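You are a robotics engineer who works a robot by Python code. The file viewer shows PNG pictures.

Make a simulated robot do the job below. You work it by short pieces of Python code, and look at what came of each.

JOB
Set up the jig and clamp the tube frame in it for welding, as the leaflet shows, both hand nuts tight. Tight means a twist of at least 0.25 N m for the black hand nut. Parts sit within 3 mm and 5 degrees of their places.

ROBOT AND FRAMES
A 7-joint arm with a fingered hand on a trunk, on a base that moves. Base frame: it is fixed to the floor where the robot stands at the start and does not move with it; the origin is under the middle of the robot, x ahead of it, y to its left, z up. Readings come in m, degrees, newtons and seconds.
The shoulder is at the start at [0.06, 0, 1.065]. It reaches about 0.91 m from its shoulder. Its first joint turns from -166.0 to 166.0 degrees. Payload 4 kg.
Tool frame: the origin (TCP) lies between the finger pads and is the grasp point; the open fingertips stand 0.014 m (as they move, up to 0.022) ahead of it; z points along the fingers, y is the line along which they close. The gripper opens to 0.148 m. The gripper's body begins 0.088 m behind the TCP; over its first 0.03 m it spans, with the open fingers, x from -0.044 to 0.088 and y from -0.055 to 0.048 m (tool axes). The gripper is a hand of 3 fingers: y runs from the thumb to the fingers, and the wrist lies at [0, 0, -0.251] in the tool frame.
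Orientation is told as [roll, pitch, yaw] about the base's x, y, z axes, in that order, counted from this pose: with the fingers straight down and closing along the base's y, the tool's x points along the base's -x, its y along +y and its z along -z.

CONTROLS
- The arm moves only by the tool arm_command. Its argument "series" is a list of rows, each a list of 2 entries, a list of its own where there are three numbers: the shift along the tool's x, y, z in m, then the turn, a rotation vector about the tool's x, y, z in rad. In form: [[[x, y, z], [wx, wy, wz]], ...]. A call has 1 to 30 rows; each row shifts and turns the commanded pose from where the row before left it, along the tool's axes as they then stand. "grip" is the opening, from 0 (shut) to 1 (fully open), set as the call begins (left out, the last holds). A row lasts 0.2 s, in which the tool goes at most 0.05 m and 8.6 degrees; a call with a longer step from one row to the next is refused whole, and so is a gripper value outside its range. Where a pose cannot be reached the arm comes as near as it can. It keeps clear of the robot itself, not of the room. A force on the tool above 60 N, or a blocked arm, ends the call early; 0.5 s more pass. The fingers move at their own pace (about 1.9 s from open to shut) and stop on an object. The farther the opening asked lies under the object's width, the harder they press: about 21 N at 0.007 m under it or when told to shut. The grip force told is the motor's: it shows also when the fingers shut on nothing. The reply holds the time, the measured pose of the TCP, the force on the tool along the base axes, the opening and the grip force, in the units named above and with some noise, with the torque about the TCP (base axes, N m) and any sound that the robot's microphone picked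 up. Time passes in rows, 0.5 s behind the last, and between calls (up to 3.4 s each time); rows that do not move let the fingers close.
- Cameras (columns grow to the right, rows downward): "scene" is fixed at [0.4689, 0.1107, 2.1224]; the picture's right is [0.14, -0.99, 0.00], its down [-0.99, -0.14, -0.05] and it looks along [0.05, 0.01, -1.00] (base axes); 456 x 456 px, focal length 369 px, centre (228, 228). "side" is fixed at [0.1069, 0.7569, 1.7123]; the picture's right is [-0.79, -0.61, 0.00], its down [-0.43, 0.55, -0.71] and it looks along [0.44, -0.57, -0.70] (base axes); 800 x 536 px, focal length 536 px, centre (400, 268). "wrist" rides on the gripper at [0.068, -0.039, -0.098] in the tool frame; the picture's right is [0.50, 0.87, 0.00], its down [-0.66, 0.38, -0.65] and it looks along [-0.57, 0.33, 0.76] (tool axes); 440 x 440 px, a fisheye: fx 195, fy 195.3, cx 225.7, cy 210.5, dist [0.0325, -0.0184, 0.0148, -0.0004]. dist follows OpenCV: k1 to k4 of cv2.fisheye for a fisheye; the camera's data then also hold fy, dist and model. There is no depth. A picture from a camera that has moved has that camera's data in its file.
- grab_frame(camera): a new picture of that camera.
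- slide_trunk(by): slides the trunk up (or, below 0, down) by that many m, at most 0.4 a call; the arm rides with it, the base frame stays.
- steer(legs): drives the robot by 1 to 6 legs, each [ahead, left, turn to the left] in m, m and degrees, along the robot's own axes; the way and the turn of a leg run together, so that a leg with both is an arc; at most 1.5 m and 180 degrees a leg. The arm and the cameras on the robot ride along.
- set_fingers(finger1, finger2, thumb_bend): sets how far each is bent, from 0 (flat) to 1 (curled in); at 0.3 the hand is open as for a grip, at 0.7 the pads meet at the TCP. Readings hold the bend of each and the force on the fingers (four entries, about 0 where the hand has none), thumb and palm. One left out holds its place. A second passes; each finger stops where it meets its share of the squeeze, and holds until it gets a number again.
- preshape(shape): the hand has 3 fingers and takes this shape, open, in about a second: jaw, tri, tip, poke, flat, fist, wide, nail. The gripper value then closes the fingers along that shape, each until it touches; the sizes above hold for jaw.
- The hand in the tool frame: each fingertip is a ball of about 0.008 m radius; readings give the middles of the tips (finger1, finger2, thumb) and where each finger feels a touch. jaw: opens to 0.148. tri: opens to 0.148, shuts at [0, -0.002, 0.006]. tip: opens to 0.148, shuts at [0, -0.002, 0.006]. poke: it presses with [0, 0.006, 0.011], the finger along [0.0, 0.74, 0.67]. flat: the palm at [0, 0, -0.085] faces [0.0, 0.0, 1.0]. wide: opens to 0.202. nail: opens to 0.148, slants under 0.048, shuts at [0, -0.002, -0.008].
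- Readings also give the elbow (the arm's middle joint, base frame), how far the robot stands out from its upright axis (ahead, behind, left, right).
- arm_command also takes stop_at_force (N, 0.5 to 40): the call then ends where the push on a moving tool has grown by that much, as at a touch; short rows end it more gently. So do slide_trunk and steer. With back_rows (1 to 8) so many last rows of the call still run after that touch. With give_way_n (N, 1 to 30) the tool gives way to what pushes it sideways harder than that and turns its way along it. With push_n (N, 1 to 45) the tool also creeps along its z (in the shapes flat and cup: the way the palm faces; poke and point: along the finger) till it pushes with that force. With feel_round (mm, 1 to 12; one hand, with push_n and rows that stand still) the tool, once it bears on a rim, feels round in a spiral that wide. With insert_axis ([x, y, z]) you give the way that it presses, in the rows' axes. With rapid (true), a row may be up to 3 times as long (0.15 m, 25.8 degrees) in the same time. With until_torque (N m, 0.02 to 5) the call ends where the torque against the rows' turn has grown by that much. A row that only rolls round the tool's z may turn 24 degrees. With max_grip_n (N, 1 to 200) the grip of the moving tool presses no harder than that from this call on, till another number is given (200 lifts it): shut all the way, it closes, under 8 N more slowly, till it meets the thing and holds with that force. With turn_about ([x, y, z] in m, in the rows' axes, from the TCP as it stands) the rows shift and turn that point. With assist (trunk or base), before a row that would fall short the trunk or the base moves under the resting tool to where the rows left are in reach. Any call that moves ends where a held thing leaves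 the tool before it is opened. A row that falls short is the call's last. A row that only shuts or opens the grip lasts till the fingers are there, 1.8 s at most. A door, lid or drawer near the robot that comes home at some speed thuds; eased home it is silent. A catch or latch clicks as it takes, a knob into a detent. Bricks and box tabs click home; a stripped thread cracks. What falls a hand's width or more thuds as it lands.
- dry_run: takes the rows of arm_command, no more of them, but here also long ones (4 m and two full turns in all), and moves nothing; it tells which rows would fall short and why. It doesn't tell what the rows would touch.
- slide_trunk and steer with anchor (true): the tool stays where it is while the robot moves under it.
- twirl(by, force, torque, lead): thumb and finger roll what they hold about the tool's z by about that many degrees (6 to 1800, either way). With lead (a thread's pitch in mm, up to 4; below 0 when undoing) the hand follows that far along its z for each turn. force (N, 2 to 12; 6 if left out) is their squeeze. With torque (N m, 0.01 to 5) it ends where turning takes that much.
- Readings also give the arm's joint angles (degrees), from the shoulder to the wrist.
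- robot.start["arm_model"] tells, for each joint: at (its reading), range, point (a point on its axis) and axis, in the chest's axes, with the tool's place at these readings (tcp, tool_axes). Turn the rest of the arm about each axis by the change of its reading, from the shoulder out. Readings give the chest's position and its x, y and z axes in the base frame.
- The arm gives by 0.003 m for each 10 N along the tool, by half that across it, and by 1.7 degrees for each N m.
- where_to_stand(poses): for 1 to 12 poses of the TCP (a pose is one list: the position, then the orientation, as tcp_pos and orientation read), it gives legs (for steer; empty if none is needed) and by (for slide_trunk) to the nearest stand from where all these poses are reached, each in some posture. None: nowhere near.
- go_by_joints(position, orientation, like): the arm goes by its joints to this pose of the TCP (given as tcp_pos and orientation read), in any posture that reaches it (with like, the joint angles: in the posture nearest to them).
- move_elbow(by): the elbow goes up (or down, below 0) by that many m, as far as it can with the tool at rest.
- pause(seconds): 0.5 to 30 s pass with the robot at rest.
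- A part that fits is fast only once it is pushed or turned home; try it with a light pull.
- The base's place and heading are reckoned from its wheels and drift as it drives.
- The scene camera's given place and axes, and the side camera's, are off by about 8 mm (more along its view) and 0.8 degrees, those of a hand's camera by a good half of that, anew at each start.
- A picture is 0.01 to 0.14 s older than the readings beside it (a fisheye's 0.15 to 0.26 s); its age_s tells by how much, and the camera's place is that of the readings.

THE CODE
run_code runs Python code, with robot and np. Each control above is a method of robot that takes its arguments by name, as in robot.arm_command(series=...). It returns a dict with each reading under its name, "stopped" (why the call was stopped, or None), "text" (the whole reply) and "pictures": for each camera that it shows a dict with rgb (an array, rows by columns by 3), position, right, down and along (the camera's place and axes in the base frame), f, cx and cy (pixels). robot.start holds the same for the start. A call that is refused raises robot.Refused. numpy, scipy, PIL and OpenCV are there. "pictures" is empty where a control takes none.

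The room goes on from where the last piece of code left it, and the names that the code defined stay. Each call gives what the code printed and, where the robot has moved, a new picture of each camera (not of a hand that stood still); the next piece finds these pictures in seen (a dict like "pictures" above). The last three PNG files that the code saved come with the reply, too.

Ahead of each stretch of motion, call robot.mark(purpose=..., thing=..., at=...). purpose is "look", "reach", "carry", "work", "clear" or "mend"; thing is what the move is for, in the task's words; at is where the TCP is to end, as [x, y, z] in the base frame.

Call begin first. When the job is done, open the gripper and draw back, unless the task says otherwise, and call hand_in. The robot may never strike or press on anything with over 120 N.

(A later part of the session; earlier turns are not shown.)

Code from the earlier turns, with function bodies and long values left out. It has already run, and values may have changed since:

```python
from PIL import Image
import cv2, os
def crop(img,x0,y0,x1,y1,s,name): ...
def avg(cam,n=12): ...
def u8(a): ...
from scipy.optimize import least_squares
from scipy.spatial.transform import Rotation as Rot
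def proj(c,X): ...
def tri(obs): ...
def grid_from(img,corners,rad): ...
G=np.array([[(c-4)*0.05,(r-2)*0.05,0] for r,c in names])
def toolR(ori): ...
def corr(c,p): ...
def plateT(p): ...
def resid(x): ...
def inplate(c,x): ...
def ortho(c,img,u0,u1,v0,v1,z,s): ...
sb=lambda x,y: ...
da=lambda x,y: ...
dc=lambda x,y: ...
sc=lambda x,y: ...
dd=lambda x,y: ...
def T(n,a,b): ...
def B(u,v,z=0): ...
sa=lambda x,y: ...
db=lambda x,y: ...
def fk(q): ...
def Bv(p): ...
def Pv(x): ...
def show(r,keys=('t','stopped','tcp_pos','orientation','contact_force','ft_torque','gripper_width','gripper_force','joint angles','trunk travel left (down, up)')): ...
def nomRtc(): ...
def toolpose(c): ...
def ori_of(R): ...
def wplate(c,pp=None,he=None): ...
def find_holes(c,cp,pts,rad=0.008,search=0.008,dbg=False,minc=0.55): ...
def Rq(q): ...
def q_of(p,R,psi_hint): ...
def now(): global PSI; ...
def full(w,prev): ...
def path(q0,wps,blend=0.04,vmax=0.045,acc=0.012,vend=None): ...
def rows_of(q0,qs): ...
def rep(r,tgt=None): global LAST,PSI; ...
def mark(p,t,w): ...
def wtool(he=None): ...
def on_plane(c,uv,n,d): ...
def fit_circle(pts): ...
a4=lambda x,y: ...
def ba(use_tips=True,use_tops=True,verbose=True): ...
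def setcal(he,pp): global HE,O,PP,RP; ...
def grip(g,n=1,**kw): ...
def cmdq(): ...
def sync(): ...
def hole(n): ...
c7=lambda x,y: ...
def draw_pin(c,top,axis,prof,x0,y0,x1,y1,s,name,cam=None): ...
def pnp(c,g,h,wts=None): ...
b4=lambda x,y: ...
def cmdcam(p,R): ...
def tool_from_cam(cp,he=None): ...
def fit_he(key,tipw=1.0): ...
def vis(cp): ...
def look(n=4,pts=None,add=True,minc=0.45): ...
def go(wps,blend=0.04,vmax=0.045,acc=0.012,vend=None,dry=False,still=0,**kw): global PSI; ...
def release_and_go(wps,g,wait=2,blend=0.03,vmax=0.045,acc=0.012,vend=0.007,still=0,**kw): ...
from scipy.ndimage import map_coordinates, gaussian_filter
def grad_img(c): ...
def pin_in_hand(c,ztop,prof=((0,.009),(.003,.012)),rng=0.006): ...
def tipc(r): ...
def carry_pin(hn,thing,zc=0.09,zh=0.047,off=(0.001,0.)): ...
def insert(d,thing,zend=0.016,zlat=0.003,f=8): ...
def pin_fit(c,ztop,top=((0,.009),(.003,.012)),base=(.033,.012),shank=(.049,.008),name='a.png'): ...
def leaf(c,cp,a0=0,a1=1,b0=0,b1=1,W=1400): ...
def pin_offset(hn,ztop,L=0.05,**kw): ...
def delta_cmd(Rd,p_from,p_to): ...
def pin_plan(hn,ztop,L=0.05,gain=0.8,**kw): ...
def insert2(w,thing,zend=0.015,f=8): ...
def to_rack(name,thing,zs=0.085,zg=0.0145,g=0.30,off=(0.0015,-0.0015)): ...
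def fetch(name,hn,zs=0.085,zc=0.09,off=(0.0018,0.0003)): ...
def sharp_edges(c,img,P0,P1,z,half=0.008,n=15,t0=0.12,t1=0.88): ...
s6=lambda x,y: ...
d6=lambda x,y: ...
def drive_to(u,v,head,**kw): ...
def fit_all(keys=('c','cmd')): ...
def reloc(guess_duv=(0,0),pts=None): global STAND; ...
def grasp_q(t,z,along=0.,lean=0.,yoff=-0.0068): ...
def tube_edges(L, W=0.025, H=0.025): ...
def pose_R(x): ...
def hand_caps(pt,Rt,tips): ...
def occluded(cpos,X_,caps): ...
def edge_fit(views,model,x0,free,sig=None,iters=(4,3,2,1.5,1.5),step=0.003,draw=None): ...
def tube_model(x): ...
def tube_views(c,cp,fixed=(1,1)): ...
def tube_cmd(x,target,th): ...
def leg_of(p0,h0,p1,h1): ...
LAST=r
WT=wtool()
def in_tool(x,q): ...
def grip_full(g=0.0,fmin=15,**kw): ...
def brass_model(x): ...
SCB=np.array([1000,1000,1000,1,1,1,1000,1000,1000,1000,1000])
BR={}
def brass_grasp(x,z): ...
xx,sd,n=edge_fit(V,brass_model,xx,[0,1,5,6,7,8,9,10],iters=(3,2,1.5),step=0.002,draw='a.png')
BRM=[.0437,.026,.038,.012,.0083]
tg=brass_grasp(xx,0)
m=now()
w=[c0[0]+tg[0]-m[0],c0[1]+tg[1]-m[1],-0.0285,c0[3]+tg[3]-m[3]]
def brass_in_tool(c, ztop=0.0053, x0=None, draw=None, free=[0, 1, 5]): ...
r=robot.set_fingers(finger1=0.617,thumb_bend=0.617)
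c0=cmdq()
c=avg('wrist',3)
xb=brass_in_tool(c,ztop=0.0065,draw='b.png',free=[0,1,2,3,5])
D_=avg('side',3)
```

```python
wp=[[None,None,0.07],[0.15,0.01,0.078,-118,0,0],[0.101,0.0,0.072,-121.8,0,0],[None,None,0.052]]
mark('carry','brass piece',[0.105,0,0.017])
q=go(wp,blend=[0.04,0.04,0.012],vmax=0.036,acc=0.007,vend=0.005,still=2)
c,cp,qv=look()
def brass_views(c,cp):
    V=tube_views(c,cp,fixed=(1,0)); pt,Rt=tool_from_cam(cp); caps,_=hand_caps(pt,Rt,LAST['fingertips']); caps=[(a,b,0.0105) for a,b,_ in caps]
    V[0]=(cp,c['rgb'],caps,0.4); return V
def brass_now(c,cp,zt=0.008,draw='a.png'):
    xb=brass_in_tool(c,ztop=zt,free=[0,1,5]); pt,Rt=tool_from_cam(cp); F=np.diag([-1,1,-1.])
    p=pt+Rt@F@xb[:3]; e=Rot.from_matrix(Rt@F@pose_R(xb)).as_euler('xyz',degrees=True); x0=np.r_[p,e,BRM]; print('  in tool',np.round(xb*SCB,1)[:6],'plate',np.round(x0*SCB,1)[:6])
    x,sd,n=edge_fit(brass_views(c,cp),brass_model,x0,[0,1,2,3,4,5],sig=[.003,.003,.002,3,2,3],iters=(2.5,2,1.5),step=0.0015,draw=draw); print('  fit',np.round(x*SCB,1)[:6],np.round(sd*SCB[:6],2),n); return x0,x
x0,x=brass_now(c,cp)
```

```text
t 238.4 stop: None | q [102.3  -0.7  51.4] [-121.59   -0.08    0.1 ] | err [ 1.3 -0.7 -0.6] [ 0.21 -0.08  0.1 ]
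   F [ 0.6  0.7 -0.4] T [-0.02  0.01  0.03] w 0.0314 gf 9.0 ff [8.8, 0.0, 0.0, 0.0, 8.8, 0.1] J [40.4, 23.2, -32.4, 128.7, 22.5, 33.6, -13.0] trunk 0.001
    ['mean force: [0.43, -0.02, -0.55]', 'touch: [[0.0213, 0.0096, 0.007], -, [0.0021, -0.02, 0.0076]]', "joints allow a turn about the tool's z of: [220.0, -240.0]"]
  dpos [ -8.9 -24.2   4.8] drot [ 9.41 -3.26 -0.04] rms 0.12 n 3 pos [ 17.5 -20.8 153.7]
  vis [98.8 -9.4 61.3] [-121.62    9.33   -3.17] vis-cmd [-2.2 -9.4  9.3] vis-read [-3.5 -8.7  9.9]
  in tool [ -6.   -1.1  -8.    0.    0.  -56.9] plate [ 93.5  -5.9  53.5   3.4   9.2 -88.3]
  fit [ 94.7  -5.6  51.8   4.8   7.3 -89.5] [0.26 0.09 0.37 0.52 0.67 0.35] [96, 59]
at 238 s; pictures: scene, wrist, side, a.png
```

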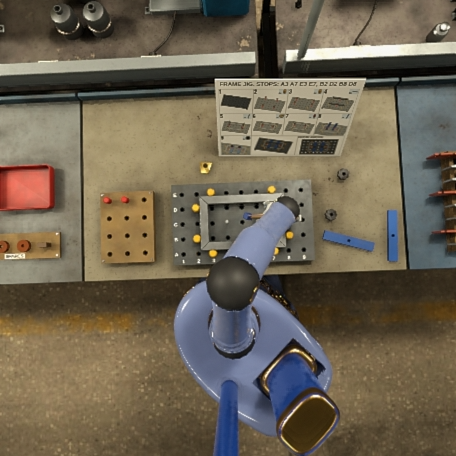

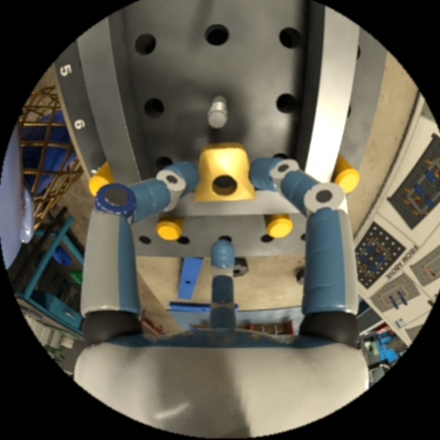

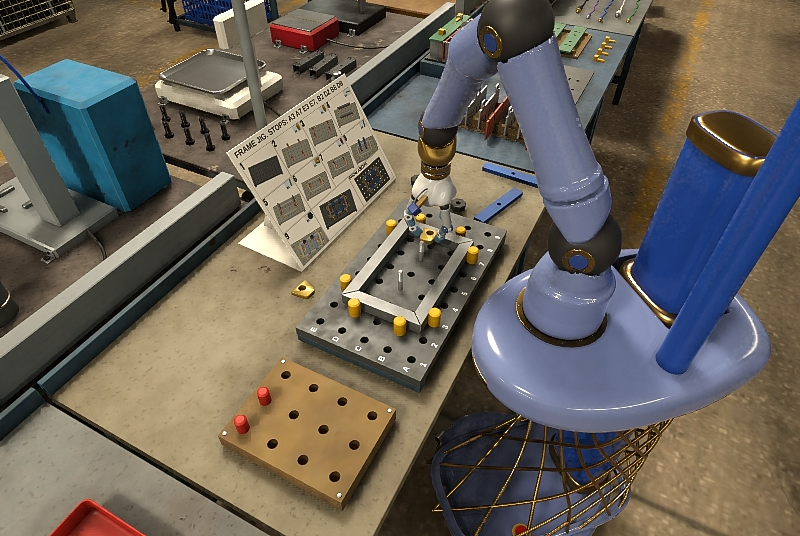

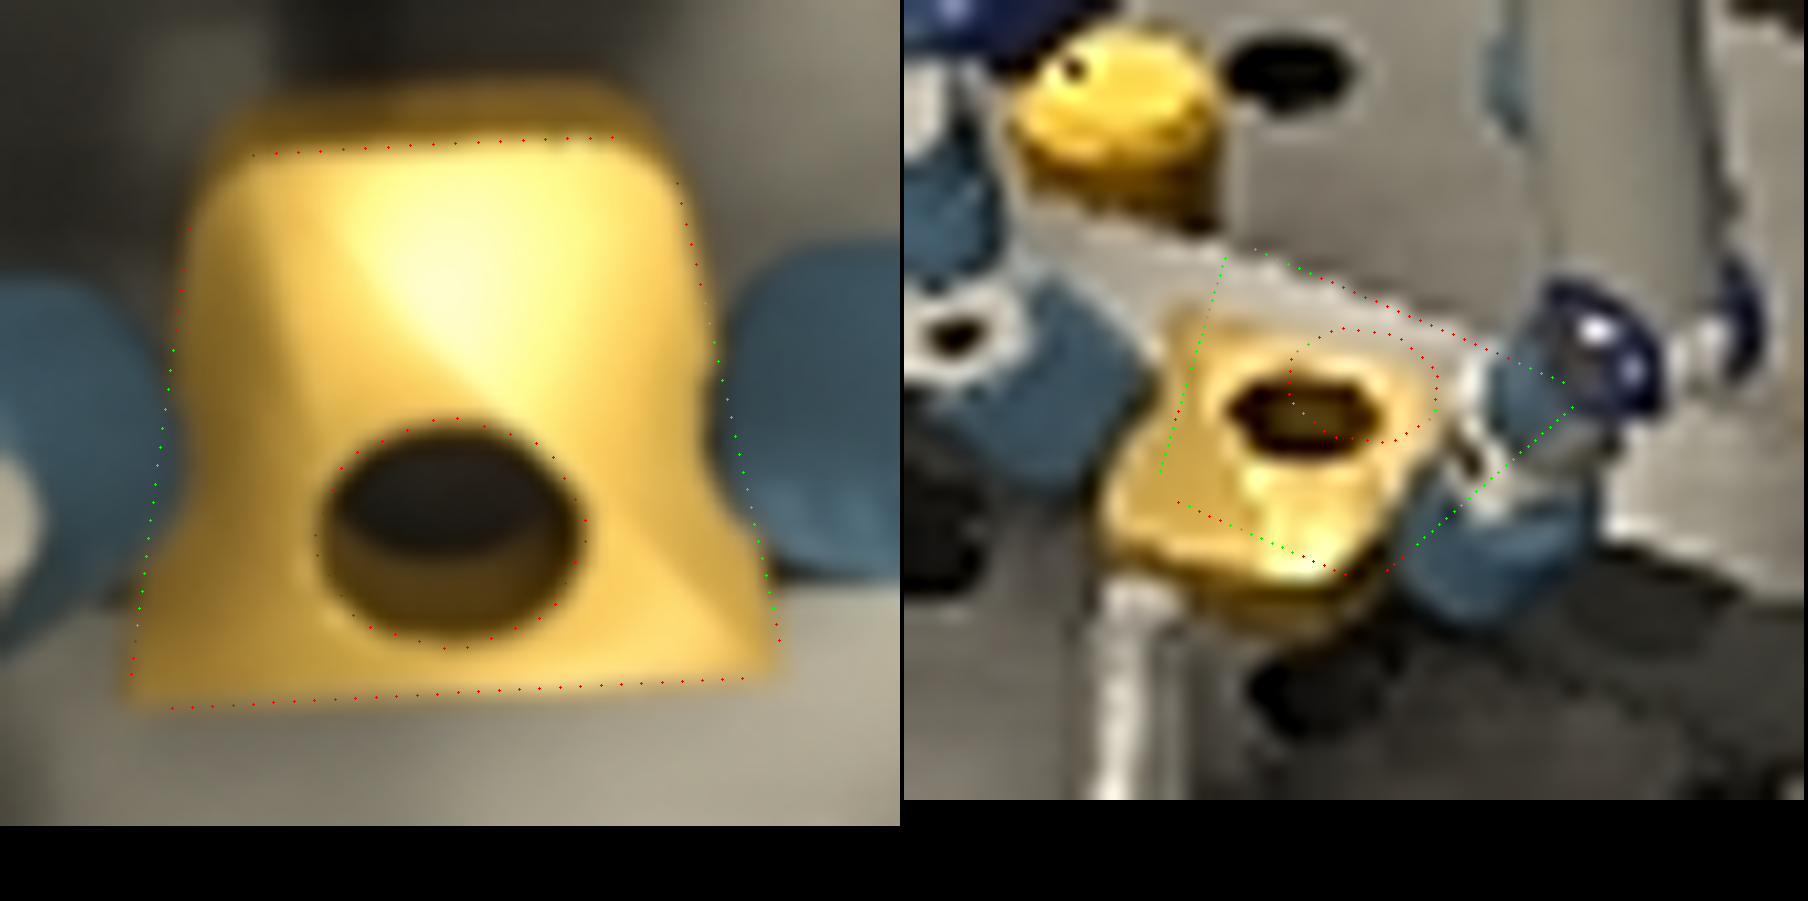

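```python
STOPS=['A3','A7','E3','E7','B2','D2','B8','D8']
BOXES=[((-.138,-.0885,0),(.138,-.063,.025)),((-.138,.063,0),(.138,.0885,.025)),((-.1385,-.088,0),(-.113,.088,.025)),((.113,-.088,0),(.1385,.088,.025))]
def box_occ(cpos,X_,boxes):
    out=np.zeros(len(X_),bool); d=X_-cpos
    for lo,hi in boxes:
        t0=(np.array(lo)-0.001-cpos)/(d+1e-12); t1=(np.array(hi)+0.001-cpos)/(d+1e-12)
        tn=np.minimum(t0,t1).max(1); tf=np.maximum(t0,t1).min(1); out|=(tn<tf)&(tn<0.995)&(tf>0)
    return out
def locate(c,extra_caps=(),boxes=(),draw=None,skip=()):
    cp0=wplate(c); pt,Rt=tool_from_cam(cp0); caps,body=hand_caps(pt,Rt,LAST['fingertips']); caps=caps+body[:1]+list(extra_caps)
    studs=[(np.array([s,0,0.]),np.array([s,0,.054]),0.007) for s in(-.05,.05)]; st=[(np.array([*hole(n),0.01]),np.array([*hole(n),0.025]),0.0135) for n in STOPS]
    t=np.linspace(0,2*np.pi,24,endpoint=False); ring=np.c_[np.cos(t),np.sin(t),0*t]; tan=np.c_[-np.sin(t),np.cos(t),0*t]
    occ=[tuple(np.round(hole(n),3)) for n in list(STOPS)+list(skip)]
    Hc=[g for g in G if tuple(np.round(g[:2],3)) not in occ]
    P1=np.vstack([g+0.008*ring for g in Hc]); k1=~occluded(cp0['position'],P1,caps+studs+st)&~box_occ(cp0['position'],P1,list(BOXES)+list(boxes))
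    P2=np.vstack([np.array([*hole(n),0.0305])+0.012*ring for n in STOPS]); k2=~occluded(cp0['position'],P2,caps+studs)&~box_occ(cp0['position'],P2,boxes)
    P_=np.vstack([P1[k1],P2[k2]]); D_=np.vstack([np.tile(tan,(len(Hc),1))[k1],np.tile(tan,(8,1))[k2]]); wg=np.r_[np.ones(k1.sum()),0.4*np.ones(k2.sum())]
    d=P_-cp0['position']; k=np.abs(d[:,2])/np.linalg.norm(d,axis=1)>0.4; P_,D_,wg=P_[k],D_[k],wg[k]
    x=np.zeros(6); img=c['rgb']
    for rg in(4,3,2,1.5,1.5):
        cam=corr(cp0,x); p=proj(cam,P_); tt=proj(cam,P_+D_*1e-4)-p; tt/=np.linalg.norm(tt,axis=1)[:,None]; n=np.c_[-tt[:,1],tt[:,0]]
        ok=(np.hypot(p[:,0]-225.7,p[:,1]-210.5)<217)&(p.min(1)>4); s=np.arange(-rg-1,rg+1.01,0.2); Q=p[:,None]+s[None,:,None]*n[:,None]-.5
        v=np.stack([map_coordinates(img[...,j]/255,[Q[...,1],Q[...,0]],order=3,mode='nearest') for j in range(3)],-1)
        g=np.linalg.norm(np.gradient(v,axis=1),axis=2)*5; gi=g*(np.abs(s)<=rg); kk=gi.argmax(1); gm=gi.max(1)
        wv=np.clip(g-0.6*gm[:,None],0,None)*(np.abs(s[None]-s[kk][:,None])<1.3); off=(wv*s).sum(1)/(wv.sum(1)+1e-12)
        ok&=(gm>0.02)&(np.abs(s[kk])<rg-0.05); m=p+off[:,None]*n; wt=wg*np.clip(gm/0.05,0,1)/0.4
        s_=least_squares(lambda y:np.r_[(((proj(corr(cp0,y),P_)-m)*n).sum(1)*wt)[ok],y/[.002,.002,.002,.003,.003,.003]],x,loss='cauchy',x_scale=0.001); x=s_.x
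    cp=corr(cp0,x); qv=vis(cp)
    print('  locate n',ok.sum(),'vis',np.round(qv[:3]*1000,1),np.round(qv[3:],2),'vis-cmd',np.round((qv-cmdq())[:3]*1000,1),'vis-read',np.round((qv-now())[:3]*1000,1))
    if draw:
        im=cv2.resize(u8(img),None,fx=3,fy=3,interpolation=cv2.INTER_CUBIC)
        for a in proj(cp,P_)[ok]*3: cv2.circle(im,(int(a[0]),int(a[1])),1,(255,0,0),-1)
        Image.fromarray(im[:900]).save(draw)
    return cp,qv
def held_caps(c,r_=0.028,z=0.012,xy=(0.012,-0.007)):
    pt,Rt=tool_from_cam(wplate(c)); p=pt+Rt@np.array([*xy,z]); return [(p,p+1e-4,r_)]
cp,qv=locate(c,held_caps(c),draw='b.png')
x0,x=brass_now(c,cp)
```

```text
locate n 275 vis [101.2   0.1  51.4] [-121.63   -0.07   -0.04] vis-cmd [ 0.2  0.1 -0.6] vis-read [-1.2  0.8 -0. ]
  in tool [ -6.   -1.1  -8.    0.    0.  -56.9] plate [ 95.5   2.3  43.4   0.   -0.1 -88.6]
  fit [ 96.1   2.3  42.4   0.4  -2.2 -89.6] [0.18 0.07 0.27 0.37 0.63 0.33] [96, 70]
at 238 s; pictures: b.png, a.png
```

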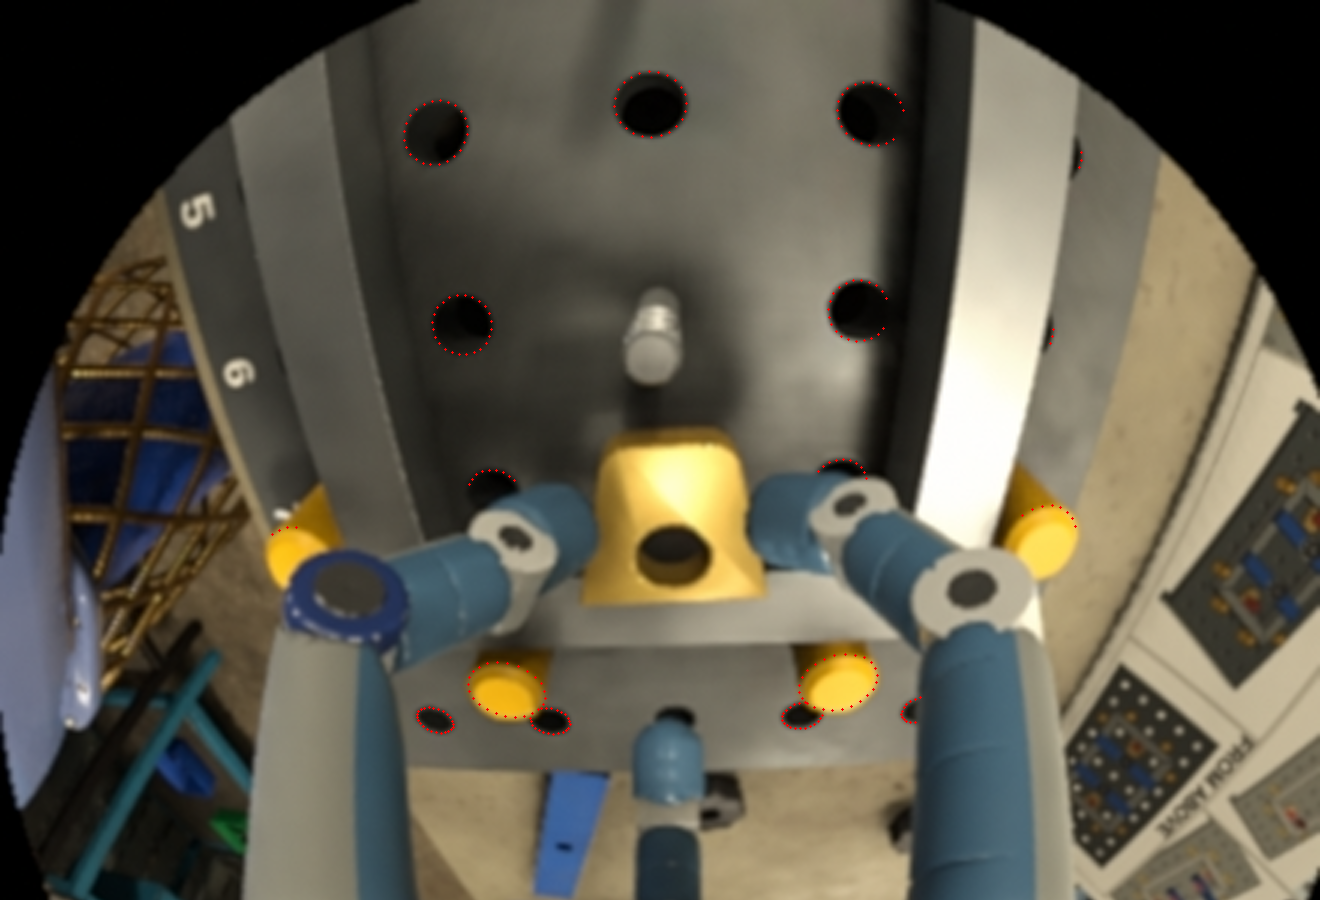

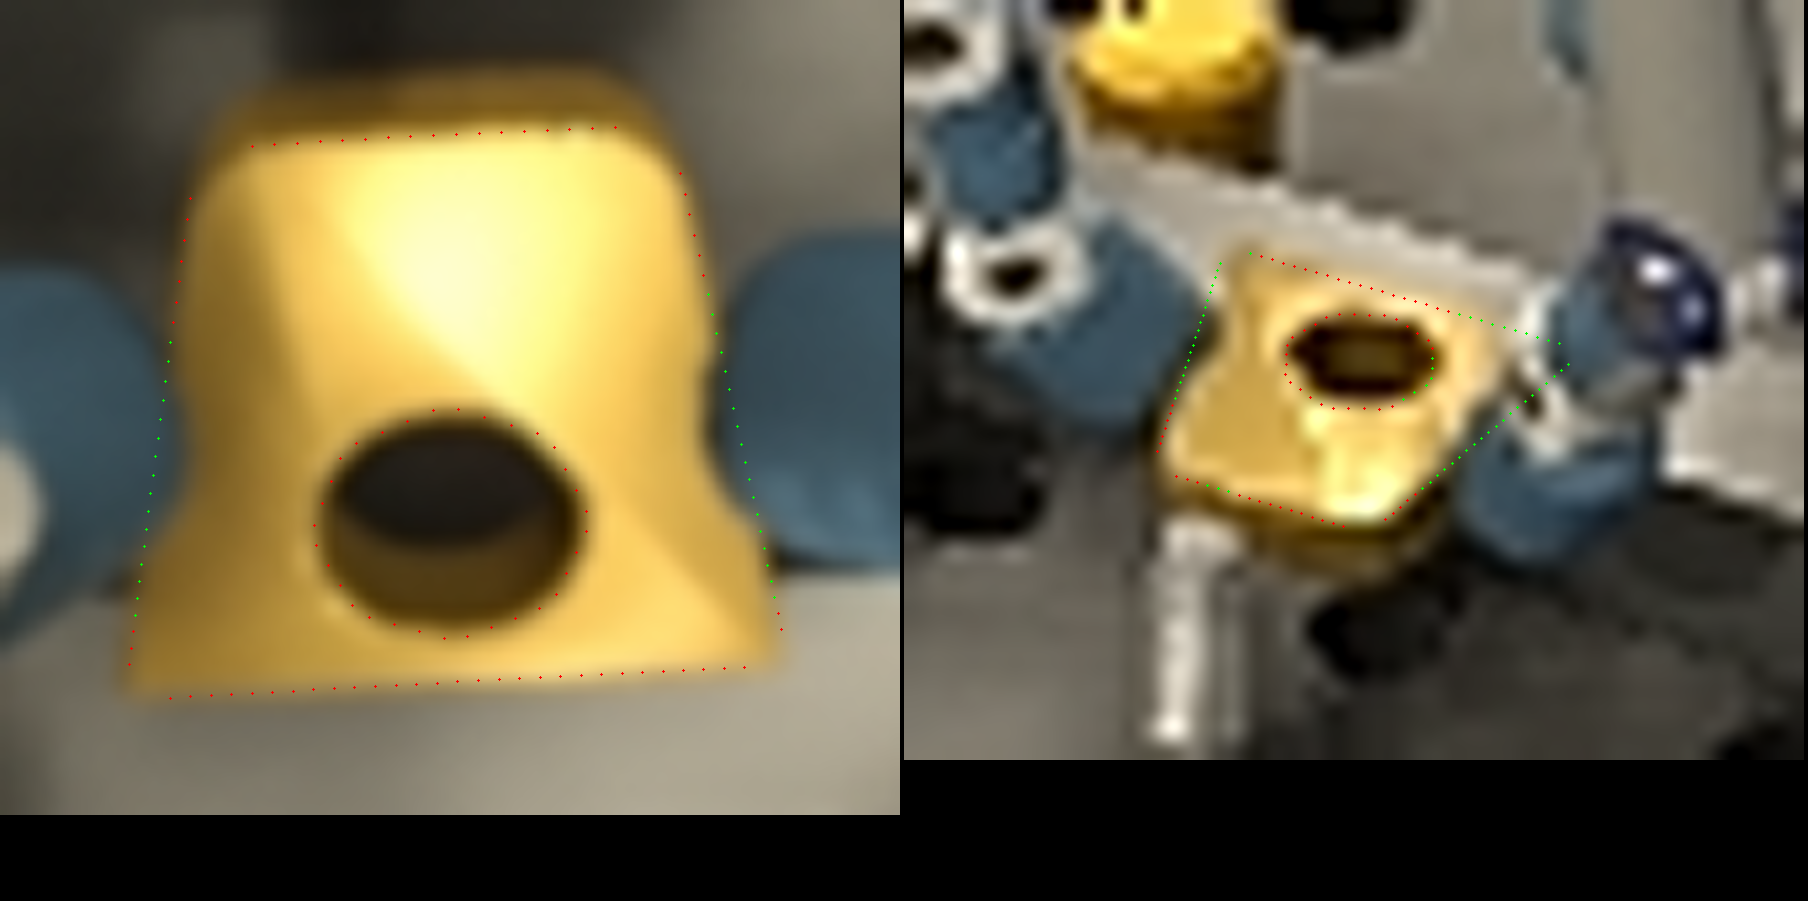

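```python
c0=cmdq(); w=[c0[0]+0.0030,c0[1]-0.0023,0.0205,c0[3]-0.7]
q=go([[w[0],w[1],0.046,w[3]],w],blend=0.003,vmax=0.01,acc=0.005,vend=0.003,still=2)
c=avg('wrist',4); cp,qv=locate(c,held_caps(c)); x0,x=brass_now(c,cp,zt=0.0085)
```

```text
t 239.9 stop: None | q [105.3  -3.6  21.4] [-122.19   -0.14    0.03] | err [ 1.3 -1.3  0.9] [ 0.31 -0.14  0.03]
   F [-0.3 -0.5 -0.3] T [-0.05 -0.    0.  ] w 0.0314 gf 9.1 ff [8.8, 0.1, 0.1, 0.0, 8.7, 0.1] J [44.3, 27.2, -28.6, 129.7, 27.1, 28.8, -17.0] trunk 0.001
    ['mean force: [-0.36, 0.54, -0.13]', 'touch: [[0.0212, 0.0097, 0.007], -, [0.0014, -0.0197, 0.0064]]', "joints allow a turn about the tool's z of: [230.0, -240.0]"]
  locate n 215 vis [103.8  -3.5  21.8] [-122.32   -0.15    0.04] vis-cmd [-0.2 -1.2  1.3] vis-read [-1.5  0.1  0.3]
  in tool [ -5.7  -0.8  -8.5   0.    0.  -57.3] plate [ 98.5  -1.2  13.3  -0.   -0.1 -89.6]
  fit [ 98.4  -1.3  13.4   0.1  -2.2 -90.5] [0.16 0.07 0.25 0.35 0.6  0.31] [98, 74]
at 240 s; pictures: scene, wrist, side, a.png
```

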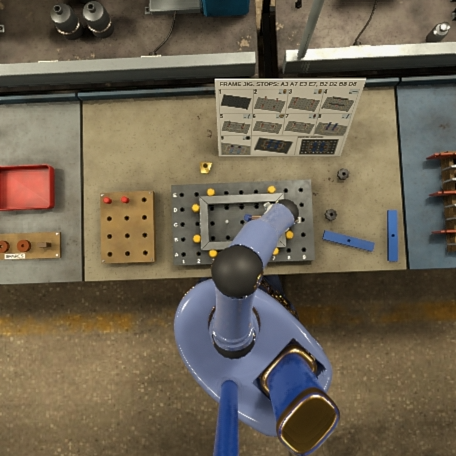

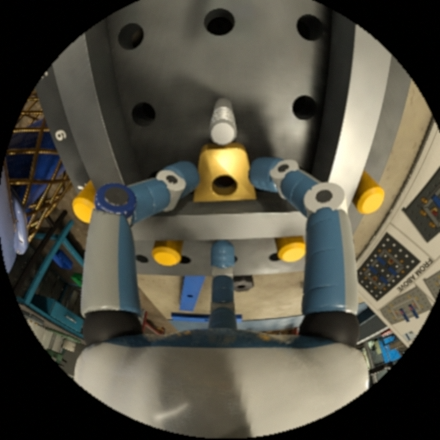

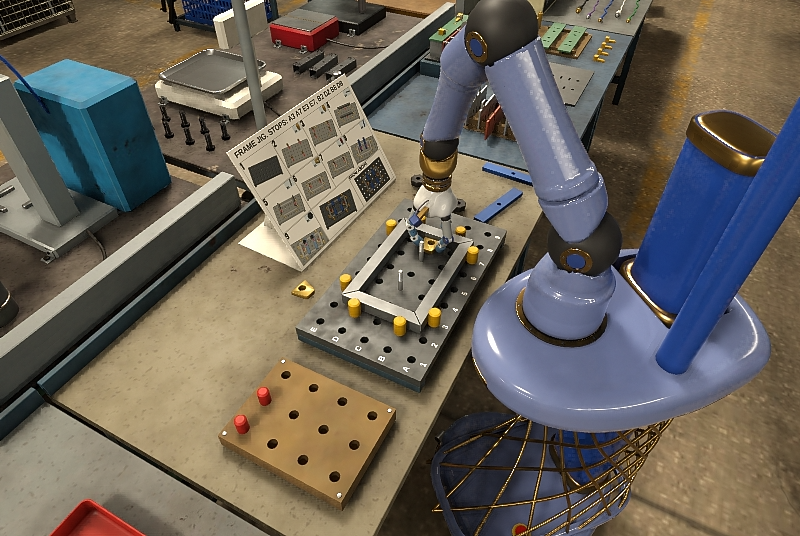

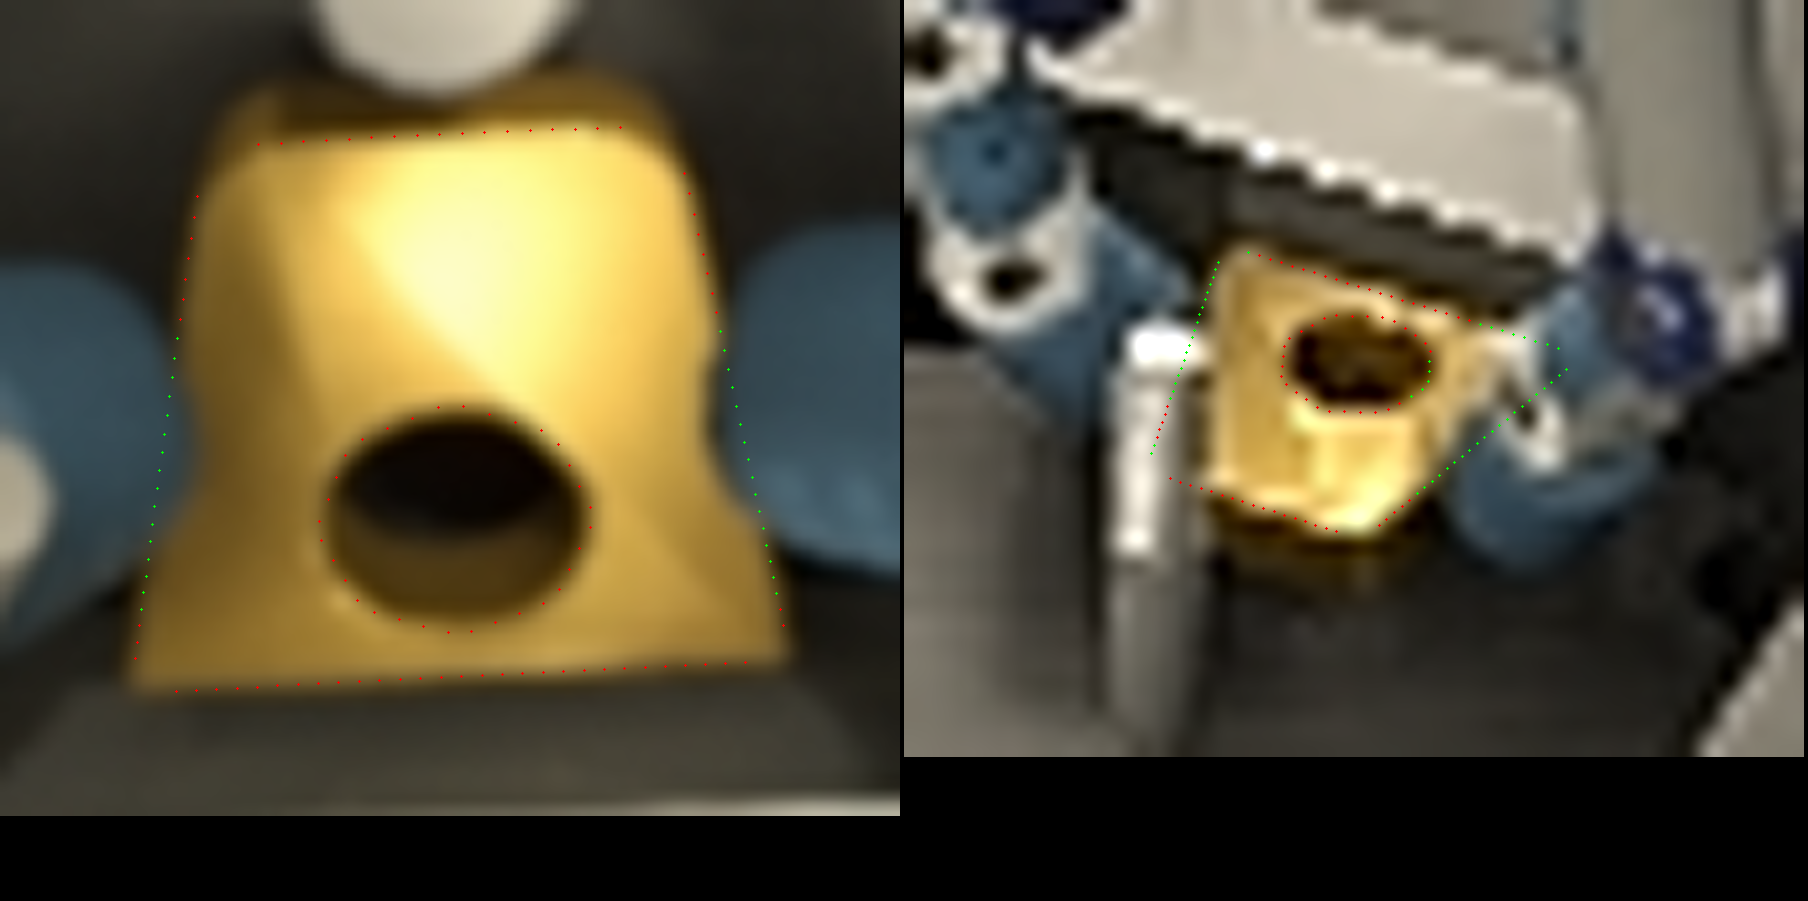

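```python
c0=cmdq(); w=[c0[0]+0.0017,c0[1]+0.0014,c0[2]-0.001]
q=go([w,[None,None,c0[2]-0.008]],blend=0.0005,vmax=0.0022,acc=0.0022,stop_at_force=2.5)
r=robot.set_fingers(finger1=0.59,thumb_bend=0.59); rep(r,cmdq()); print(r['bend'],np.array(r['fingertips'])*1000)
c=avg('wrist',4); cp,qv=locate(c,held_caps(c)); x0,x=brass_now(c,cp,zt=qv[2]-0.0095)
```

```text
t 241.3 stop: stopped in row 4: the force on the tool  | q [108.5  -0.3  18.8] [-122.27   -0.13    0.13] | err [2.8 0.6 6.3] [ 0.23 -0.13  0.13]
   F [-1.2  0.  -1.6] T [-0.02  0.01  0.04] w 0.0325 gf 4.5 ff [4.8, 0.0, 0.0, 0.0, 3.6, 0.0] J [45.0, 28.0, -28.1, 129.1, 27.6, 28.7, -17.5] trunk 0.001
    ['touch: [[0.0193, 0.0098, 0.0062], -, [0.0027, -0.0219, 0.0054]]', "joints allow a turn about the tool's z of: [220.0, -240.0]", '']
t 242.2 stop: None | q [109.   -0.4  18.9] [-122.32   -0.14    0.1 ] | err [3.3 0.5 0.8] [ 0.18 -0.14  0.1 ]
   F [0.1 0.4 0. ] T [ 0.   -0.03  0.  ] w 0.0337 gf 1.9 ff [1.4, 0.1, 0.0, 0.0, 1.4, 0.0] J [45.0, 28.0, -28.2, 129.1, 27.6, 28.7, -17.5] trunk 0.001
    ['mean force: [0.27, 0.9, -1.04]', 'touch: [[0.021, 0.0079, 0.0057], -, [0.0022, -0.0222, 0.0067]]']
[0.59, 0.43, 0.59] [[ 24.9  12.8   4.9]
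 [-49.9  29.2   5.3]
 [  0.  -29.4   4.9]]
  locate n 212 vis [106.2  -1.2  18.7] [-122.38   -0.16    0.07] vis-cmd [ 0.5 -0.3  0.6] vis-read [-2.8 -0.8 -0.2]
  in tool [ -4.6  -3.6  -9.2   0.    0.  -58. ] plate [100.4  -1.8   9.5  -0.1  -0.2 -90.4]
  fit [ 99.1  -1.8  11.7   1.3   1.2 -92. ] [0.16 0.08 0.25 0.36 0.63 0.38] [102, 83]
at 242 s; pictures: scene, wrist, side, a.png
```

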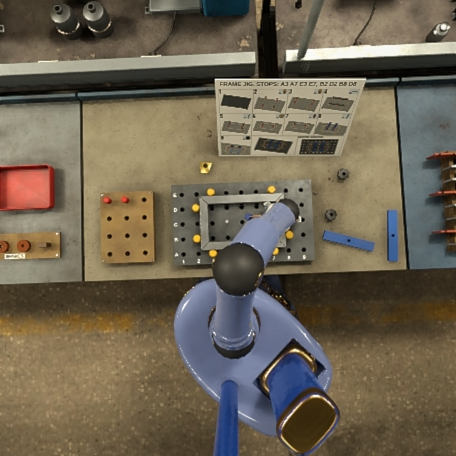

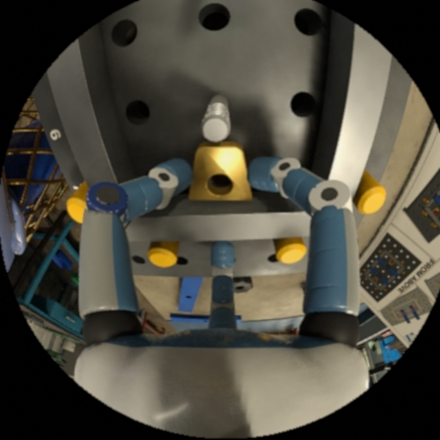

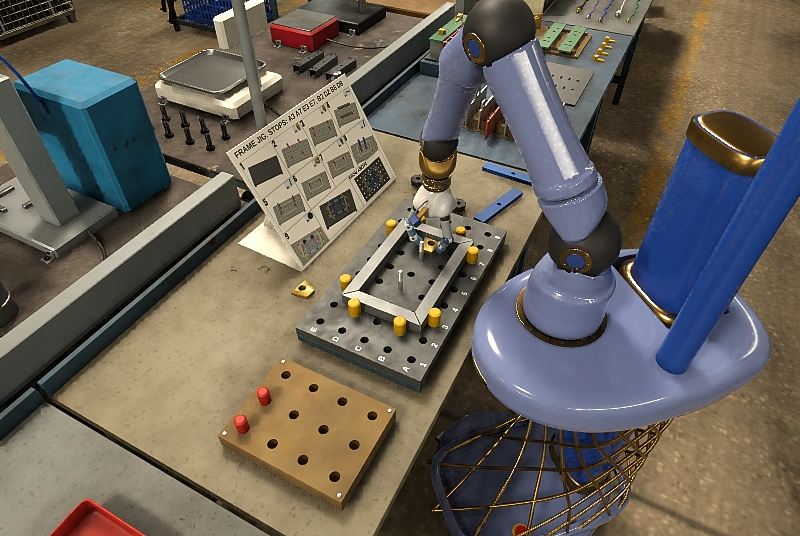

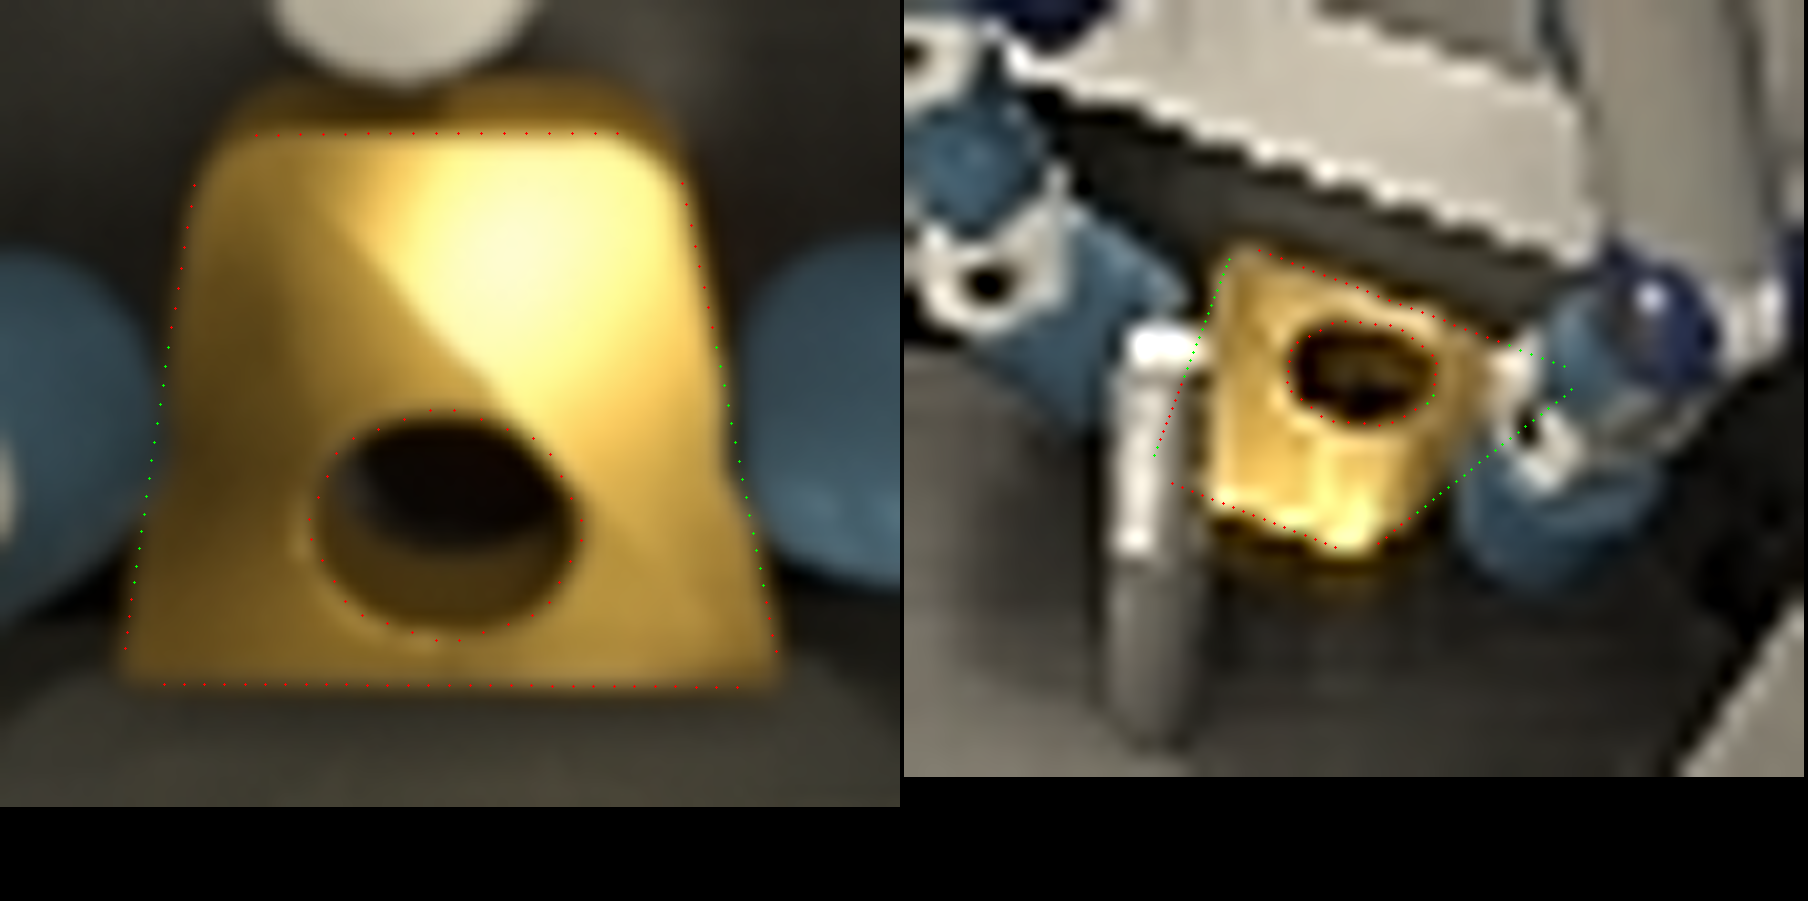

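```python
c0=cmdq()
q=go([[c0[0]+0.0007,c0[1]+0.0019,c0[2]-0.0005,c0[3]+1.0],[None,None,c0[2]-0.0022]],blend=0.0005,vmax=0.0015,acc=0.0015,still=2)
c=avg('wrist',4); cp,qv=locate(c,held_caps(c)); x0,x=brass_now(c,cp,zt=qv[2]-0.010)
```

```text
t 244.3 stop: stopped in row 7: the held thing left the tool; the commanded pose is now the measured one | q [107.7   0.6  17.6] [-121.83   -0.02    0.16] | err [ 1.3 -0.4  1.7] [-0.33 -0.02  0.16]
   F [-0.1  0.2  0.5] T [ 0.02  0.02 -0.02] w 0.0348 gf 1.3 ff [1.0, 0.0, 0.0, 0.0, 0.7, 0.0] J [45.3, 28.3, -27.8, 128.9, 27.7, 28.6, -18.0] trunk 0.001
    ['mean force: [-0.37, 0.75, 0.78]', 'touch: [[0.0208, 0.0105, 0.009], -, [0.0026, -0.0224, 0.0058]]', "joints allow a turn about the tool's z of: [230.0, -240.0]", 'stopped in row 7: the held thing left the tool; the commanded pose is now the measured one']
  locate n 206 vis [105.7   0.4  17.5] [-121.85   -0.03    0.17] vis-cmd [-1.9 -0.3 -0.1] vis-read [-1.9 -0.3 -0.1]
  in tool [ -5.2  -3.   -7.5   0.    0.  -60.8] plate [ 99.7   0.6  10.   -0.2  -0.  -92.6]
  fit [ 99.9   0.6   9.7  -1.3  -0.5 -92.5] [0.16 0.06 0.24 0.33 0.58 0.28] [106, 85]
at 244 s; pictures: scene, wrist, side, a.png
```

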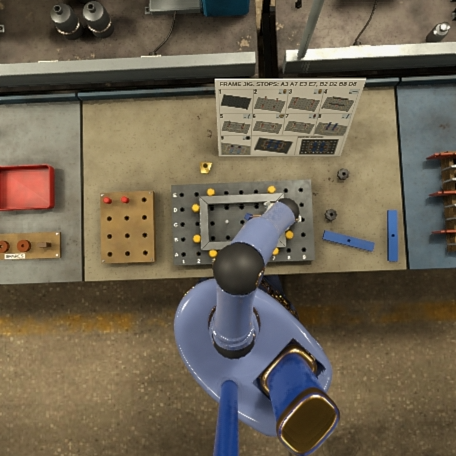

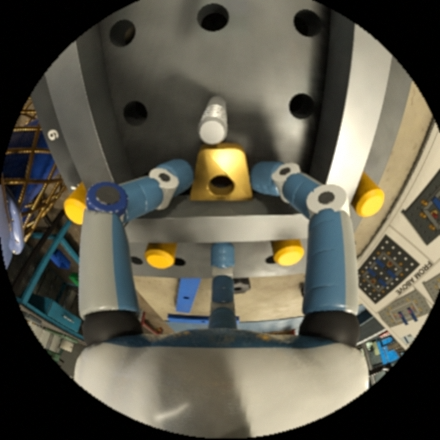

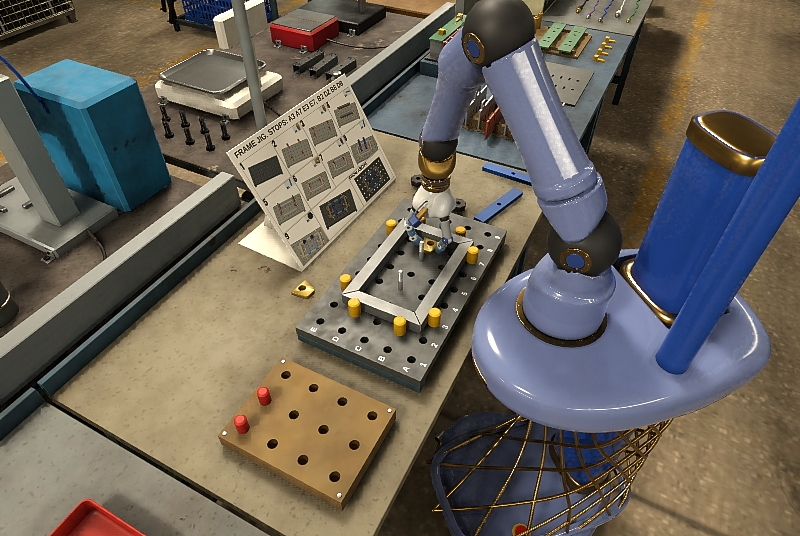

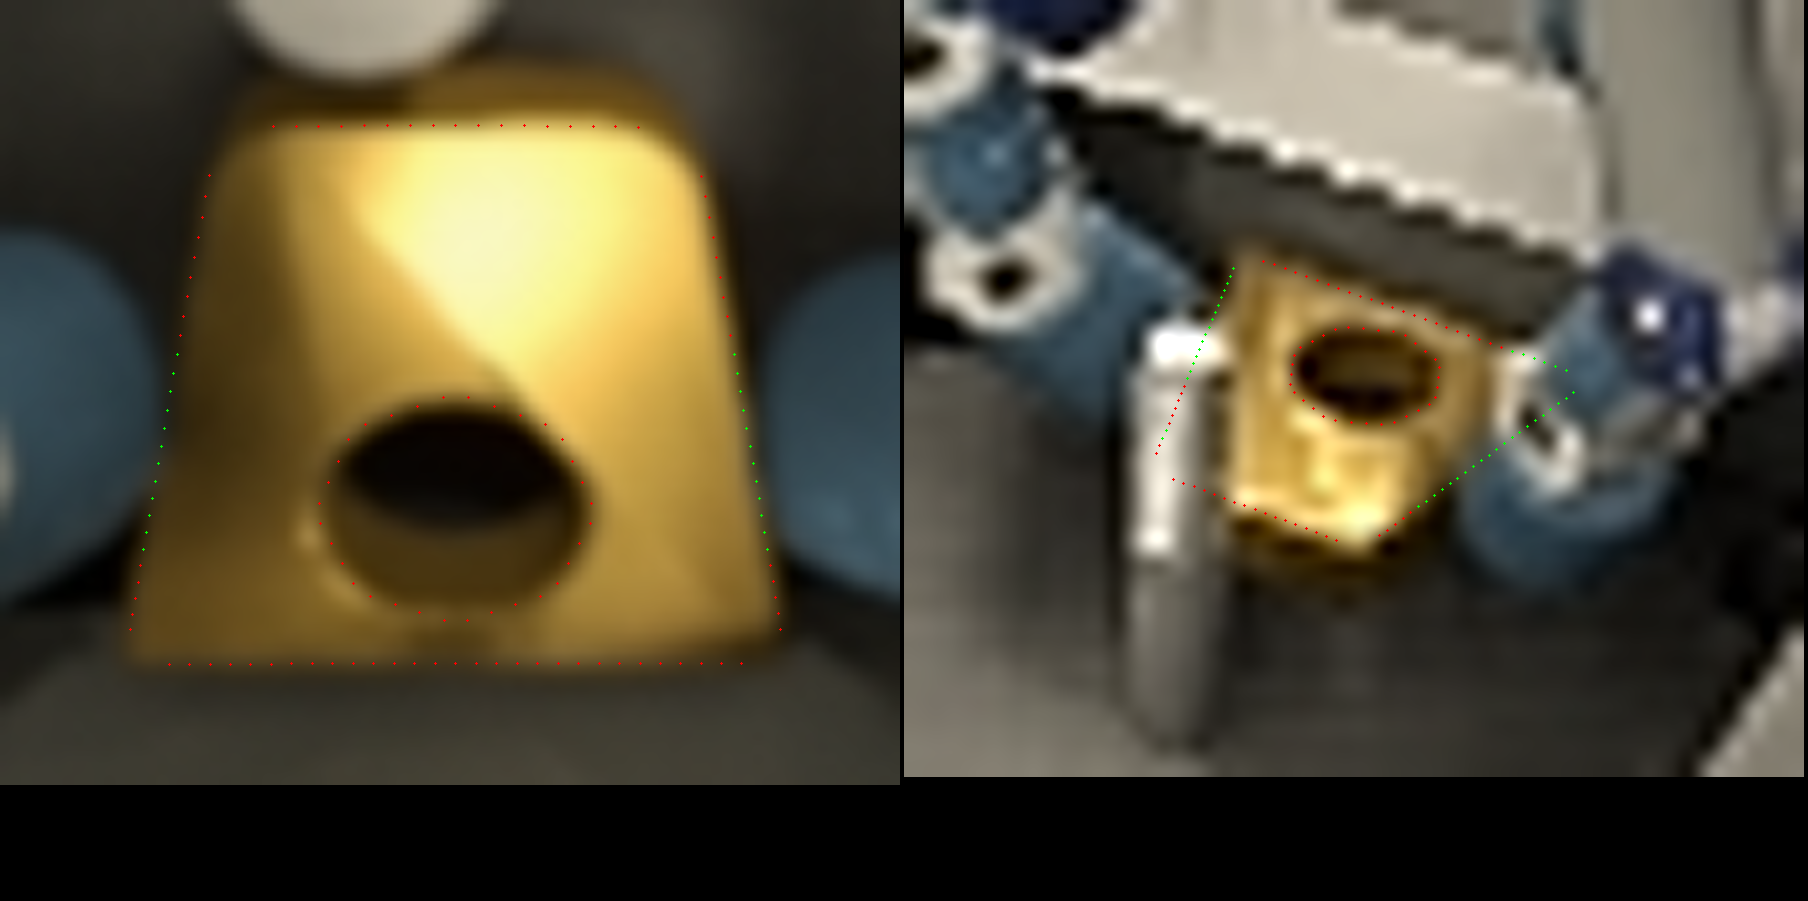

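```python
w=delta_cmd(Rot.from_euler('z',2.3,degrees=True).as_matrix(),np.array([0.1018,0.0008,0.01]),np.array([0.1019,0.0003,0.01]))
mark('carry','brass piece',w)
q=go([w],vmax=0.007,acc=0.007,still=1)
c=avg('wrist',4); cp,qv=locate(c,held_caps(c)); x0,x=brass_now(c,cp,zt=qv[2]-0.010,draw=None)
mark('clear','brass piece',[0.107,0,0.075])
r=robot.set_fingers(finger1=0.54,thumb_bend=0.54); rep(r,cmdq())
c=avg('wrist',4); cp,qv=locate(c,held_caps(c)); x0,x=brass_now(c,cp,zt=qv[2]-0.010,draw='b.png')
w=brass_grasp(BR['L'],0.002)
wp=[[None,None,0.082],[w[0]+0.005,w[1]-0.03,0.078,w[3],0,0],[w[0],w[1],0.04],w]
go(wp,blend=[0.03,0.03,0.02],dry=True); print(w)
```

```text
t 245.7 stop: stopped in row 3: the held thing left the tool; the commanded pose is now the measured one | q [106.7   1.3  18.3] [-119.52   -0.17    0.15] | err [-1.   0.9  0.6] [ 0.01 -0.14 -0.01]
   F [-0.4 -0.5 -0.4] T [-0.01 -0.01 -0.01] w 0.0341 gf 0.2 ff [0.0, 0.1, 0.0, 0.0, 0.5, 0.1] J [45.6, 28.1, -27.3, 128.8, 26.9, 28.7, -19.5] trunk 0.001
    ['touch: [-, -, [0.0019, -0.0205, 0.0067]]', "joints allow a turn about the tool's z of: [230.0, -240.0]", 'stopped in row 3: the held thing left the tool; the commanded pose is now the measured one']
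  locate n 205 vis [105.4  -0.   17.9] [-119.57   -0.1     0.21] vis-cmd [-1.3 -1.3 -0.3] vis-read [-1.3 -1.3 -0.3]
  in tool [ -3.8  -3.   -7.9   0.    0.  -60.6] plate [100.7  -0.8  10.   -0.2  -0.1 -90.1]
  fit [100.4  -0.7  10.2  -1.8  -0.4 -90.1] [0.2  0.06 0.32 0.39 0.69 0.31] [108, 83]
t 246.6 stop: None | q [106.8   1.5  18.2] [-119.52   -0.17    0.13] | err [ 0.1  0.2 -0.1] [-0.    0.   -0.02]
   F [ 0.2 -0.2 -0.3] T [-0.01 -0.01  0.01] w 0.0508 gf 0.0 ff [0.1, 0.1, 0.0, 0.1, 0.1, 0.0] J [45.6, 28.2, -27.3, 128.8, 26.9, 28.7, -19.5] trunk 0.001
    ['mean force: [-0.17, 0.2, -0.1]']
  locate n 210 vis [105.4   0.2  17.9] [-119.57   -0.16    0.12] vis-cmd [-1.3 -1.1 -0.3] vis-read [-1.4 -1.3 -0.3]
  in tool [ -4.4  -1.5  -7.9   0.    0.  -59.7] plate [100.8   1.1  10.   -0.1  -0.2 -89.3]
  fit [100.9   1.    9.7  -1.2  -0.7 -89.4] [0.14 0.05 0.22 0.35 0.66 0.3 ] [130, 115]
16 every row is in reach
fingertips at the last pose, as now bent (base frame): [[0.744, 0.286, 0.894], [0.823, 0.258, 0.894], [0.748, 0.221, 0.894]]
[np.float64(-0.11872917202277795), np.float64(0.2098514232539477), 0.002, np.float64(-36.382371581424984), 0, 0]
at 247 s; pictures: scene, wrist, side, b.png
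```

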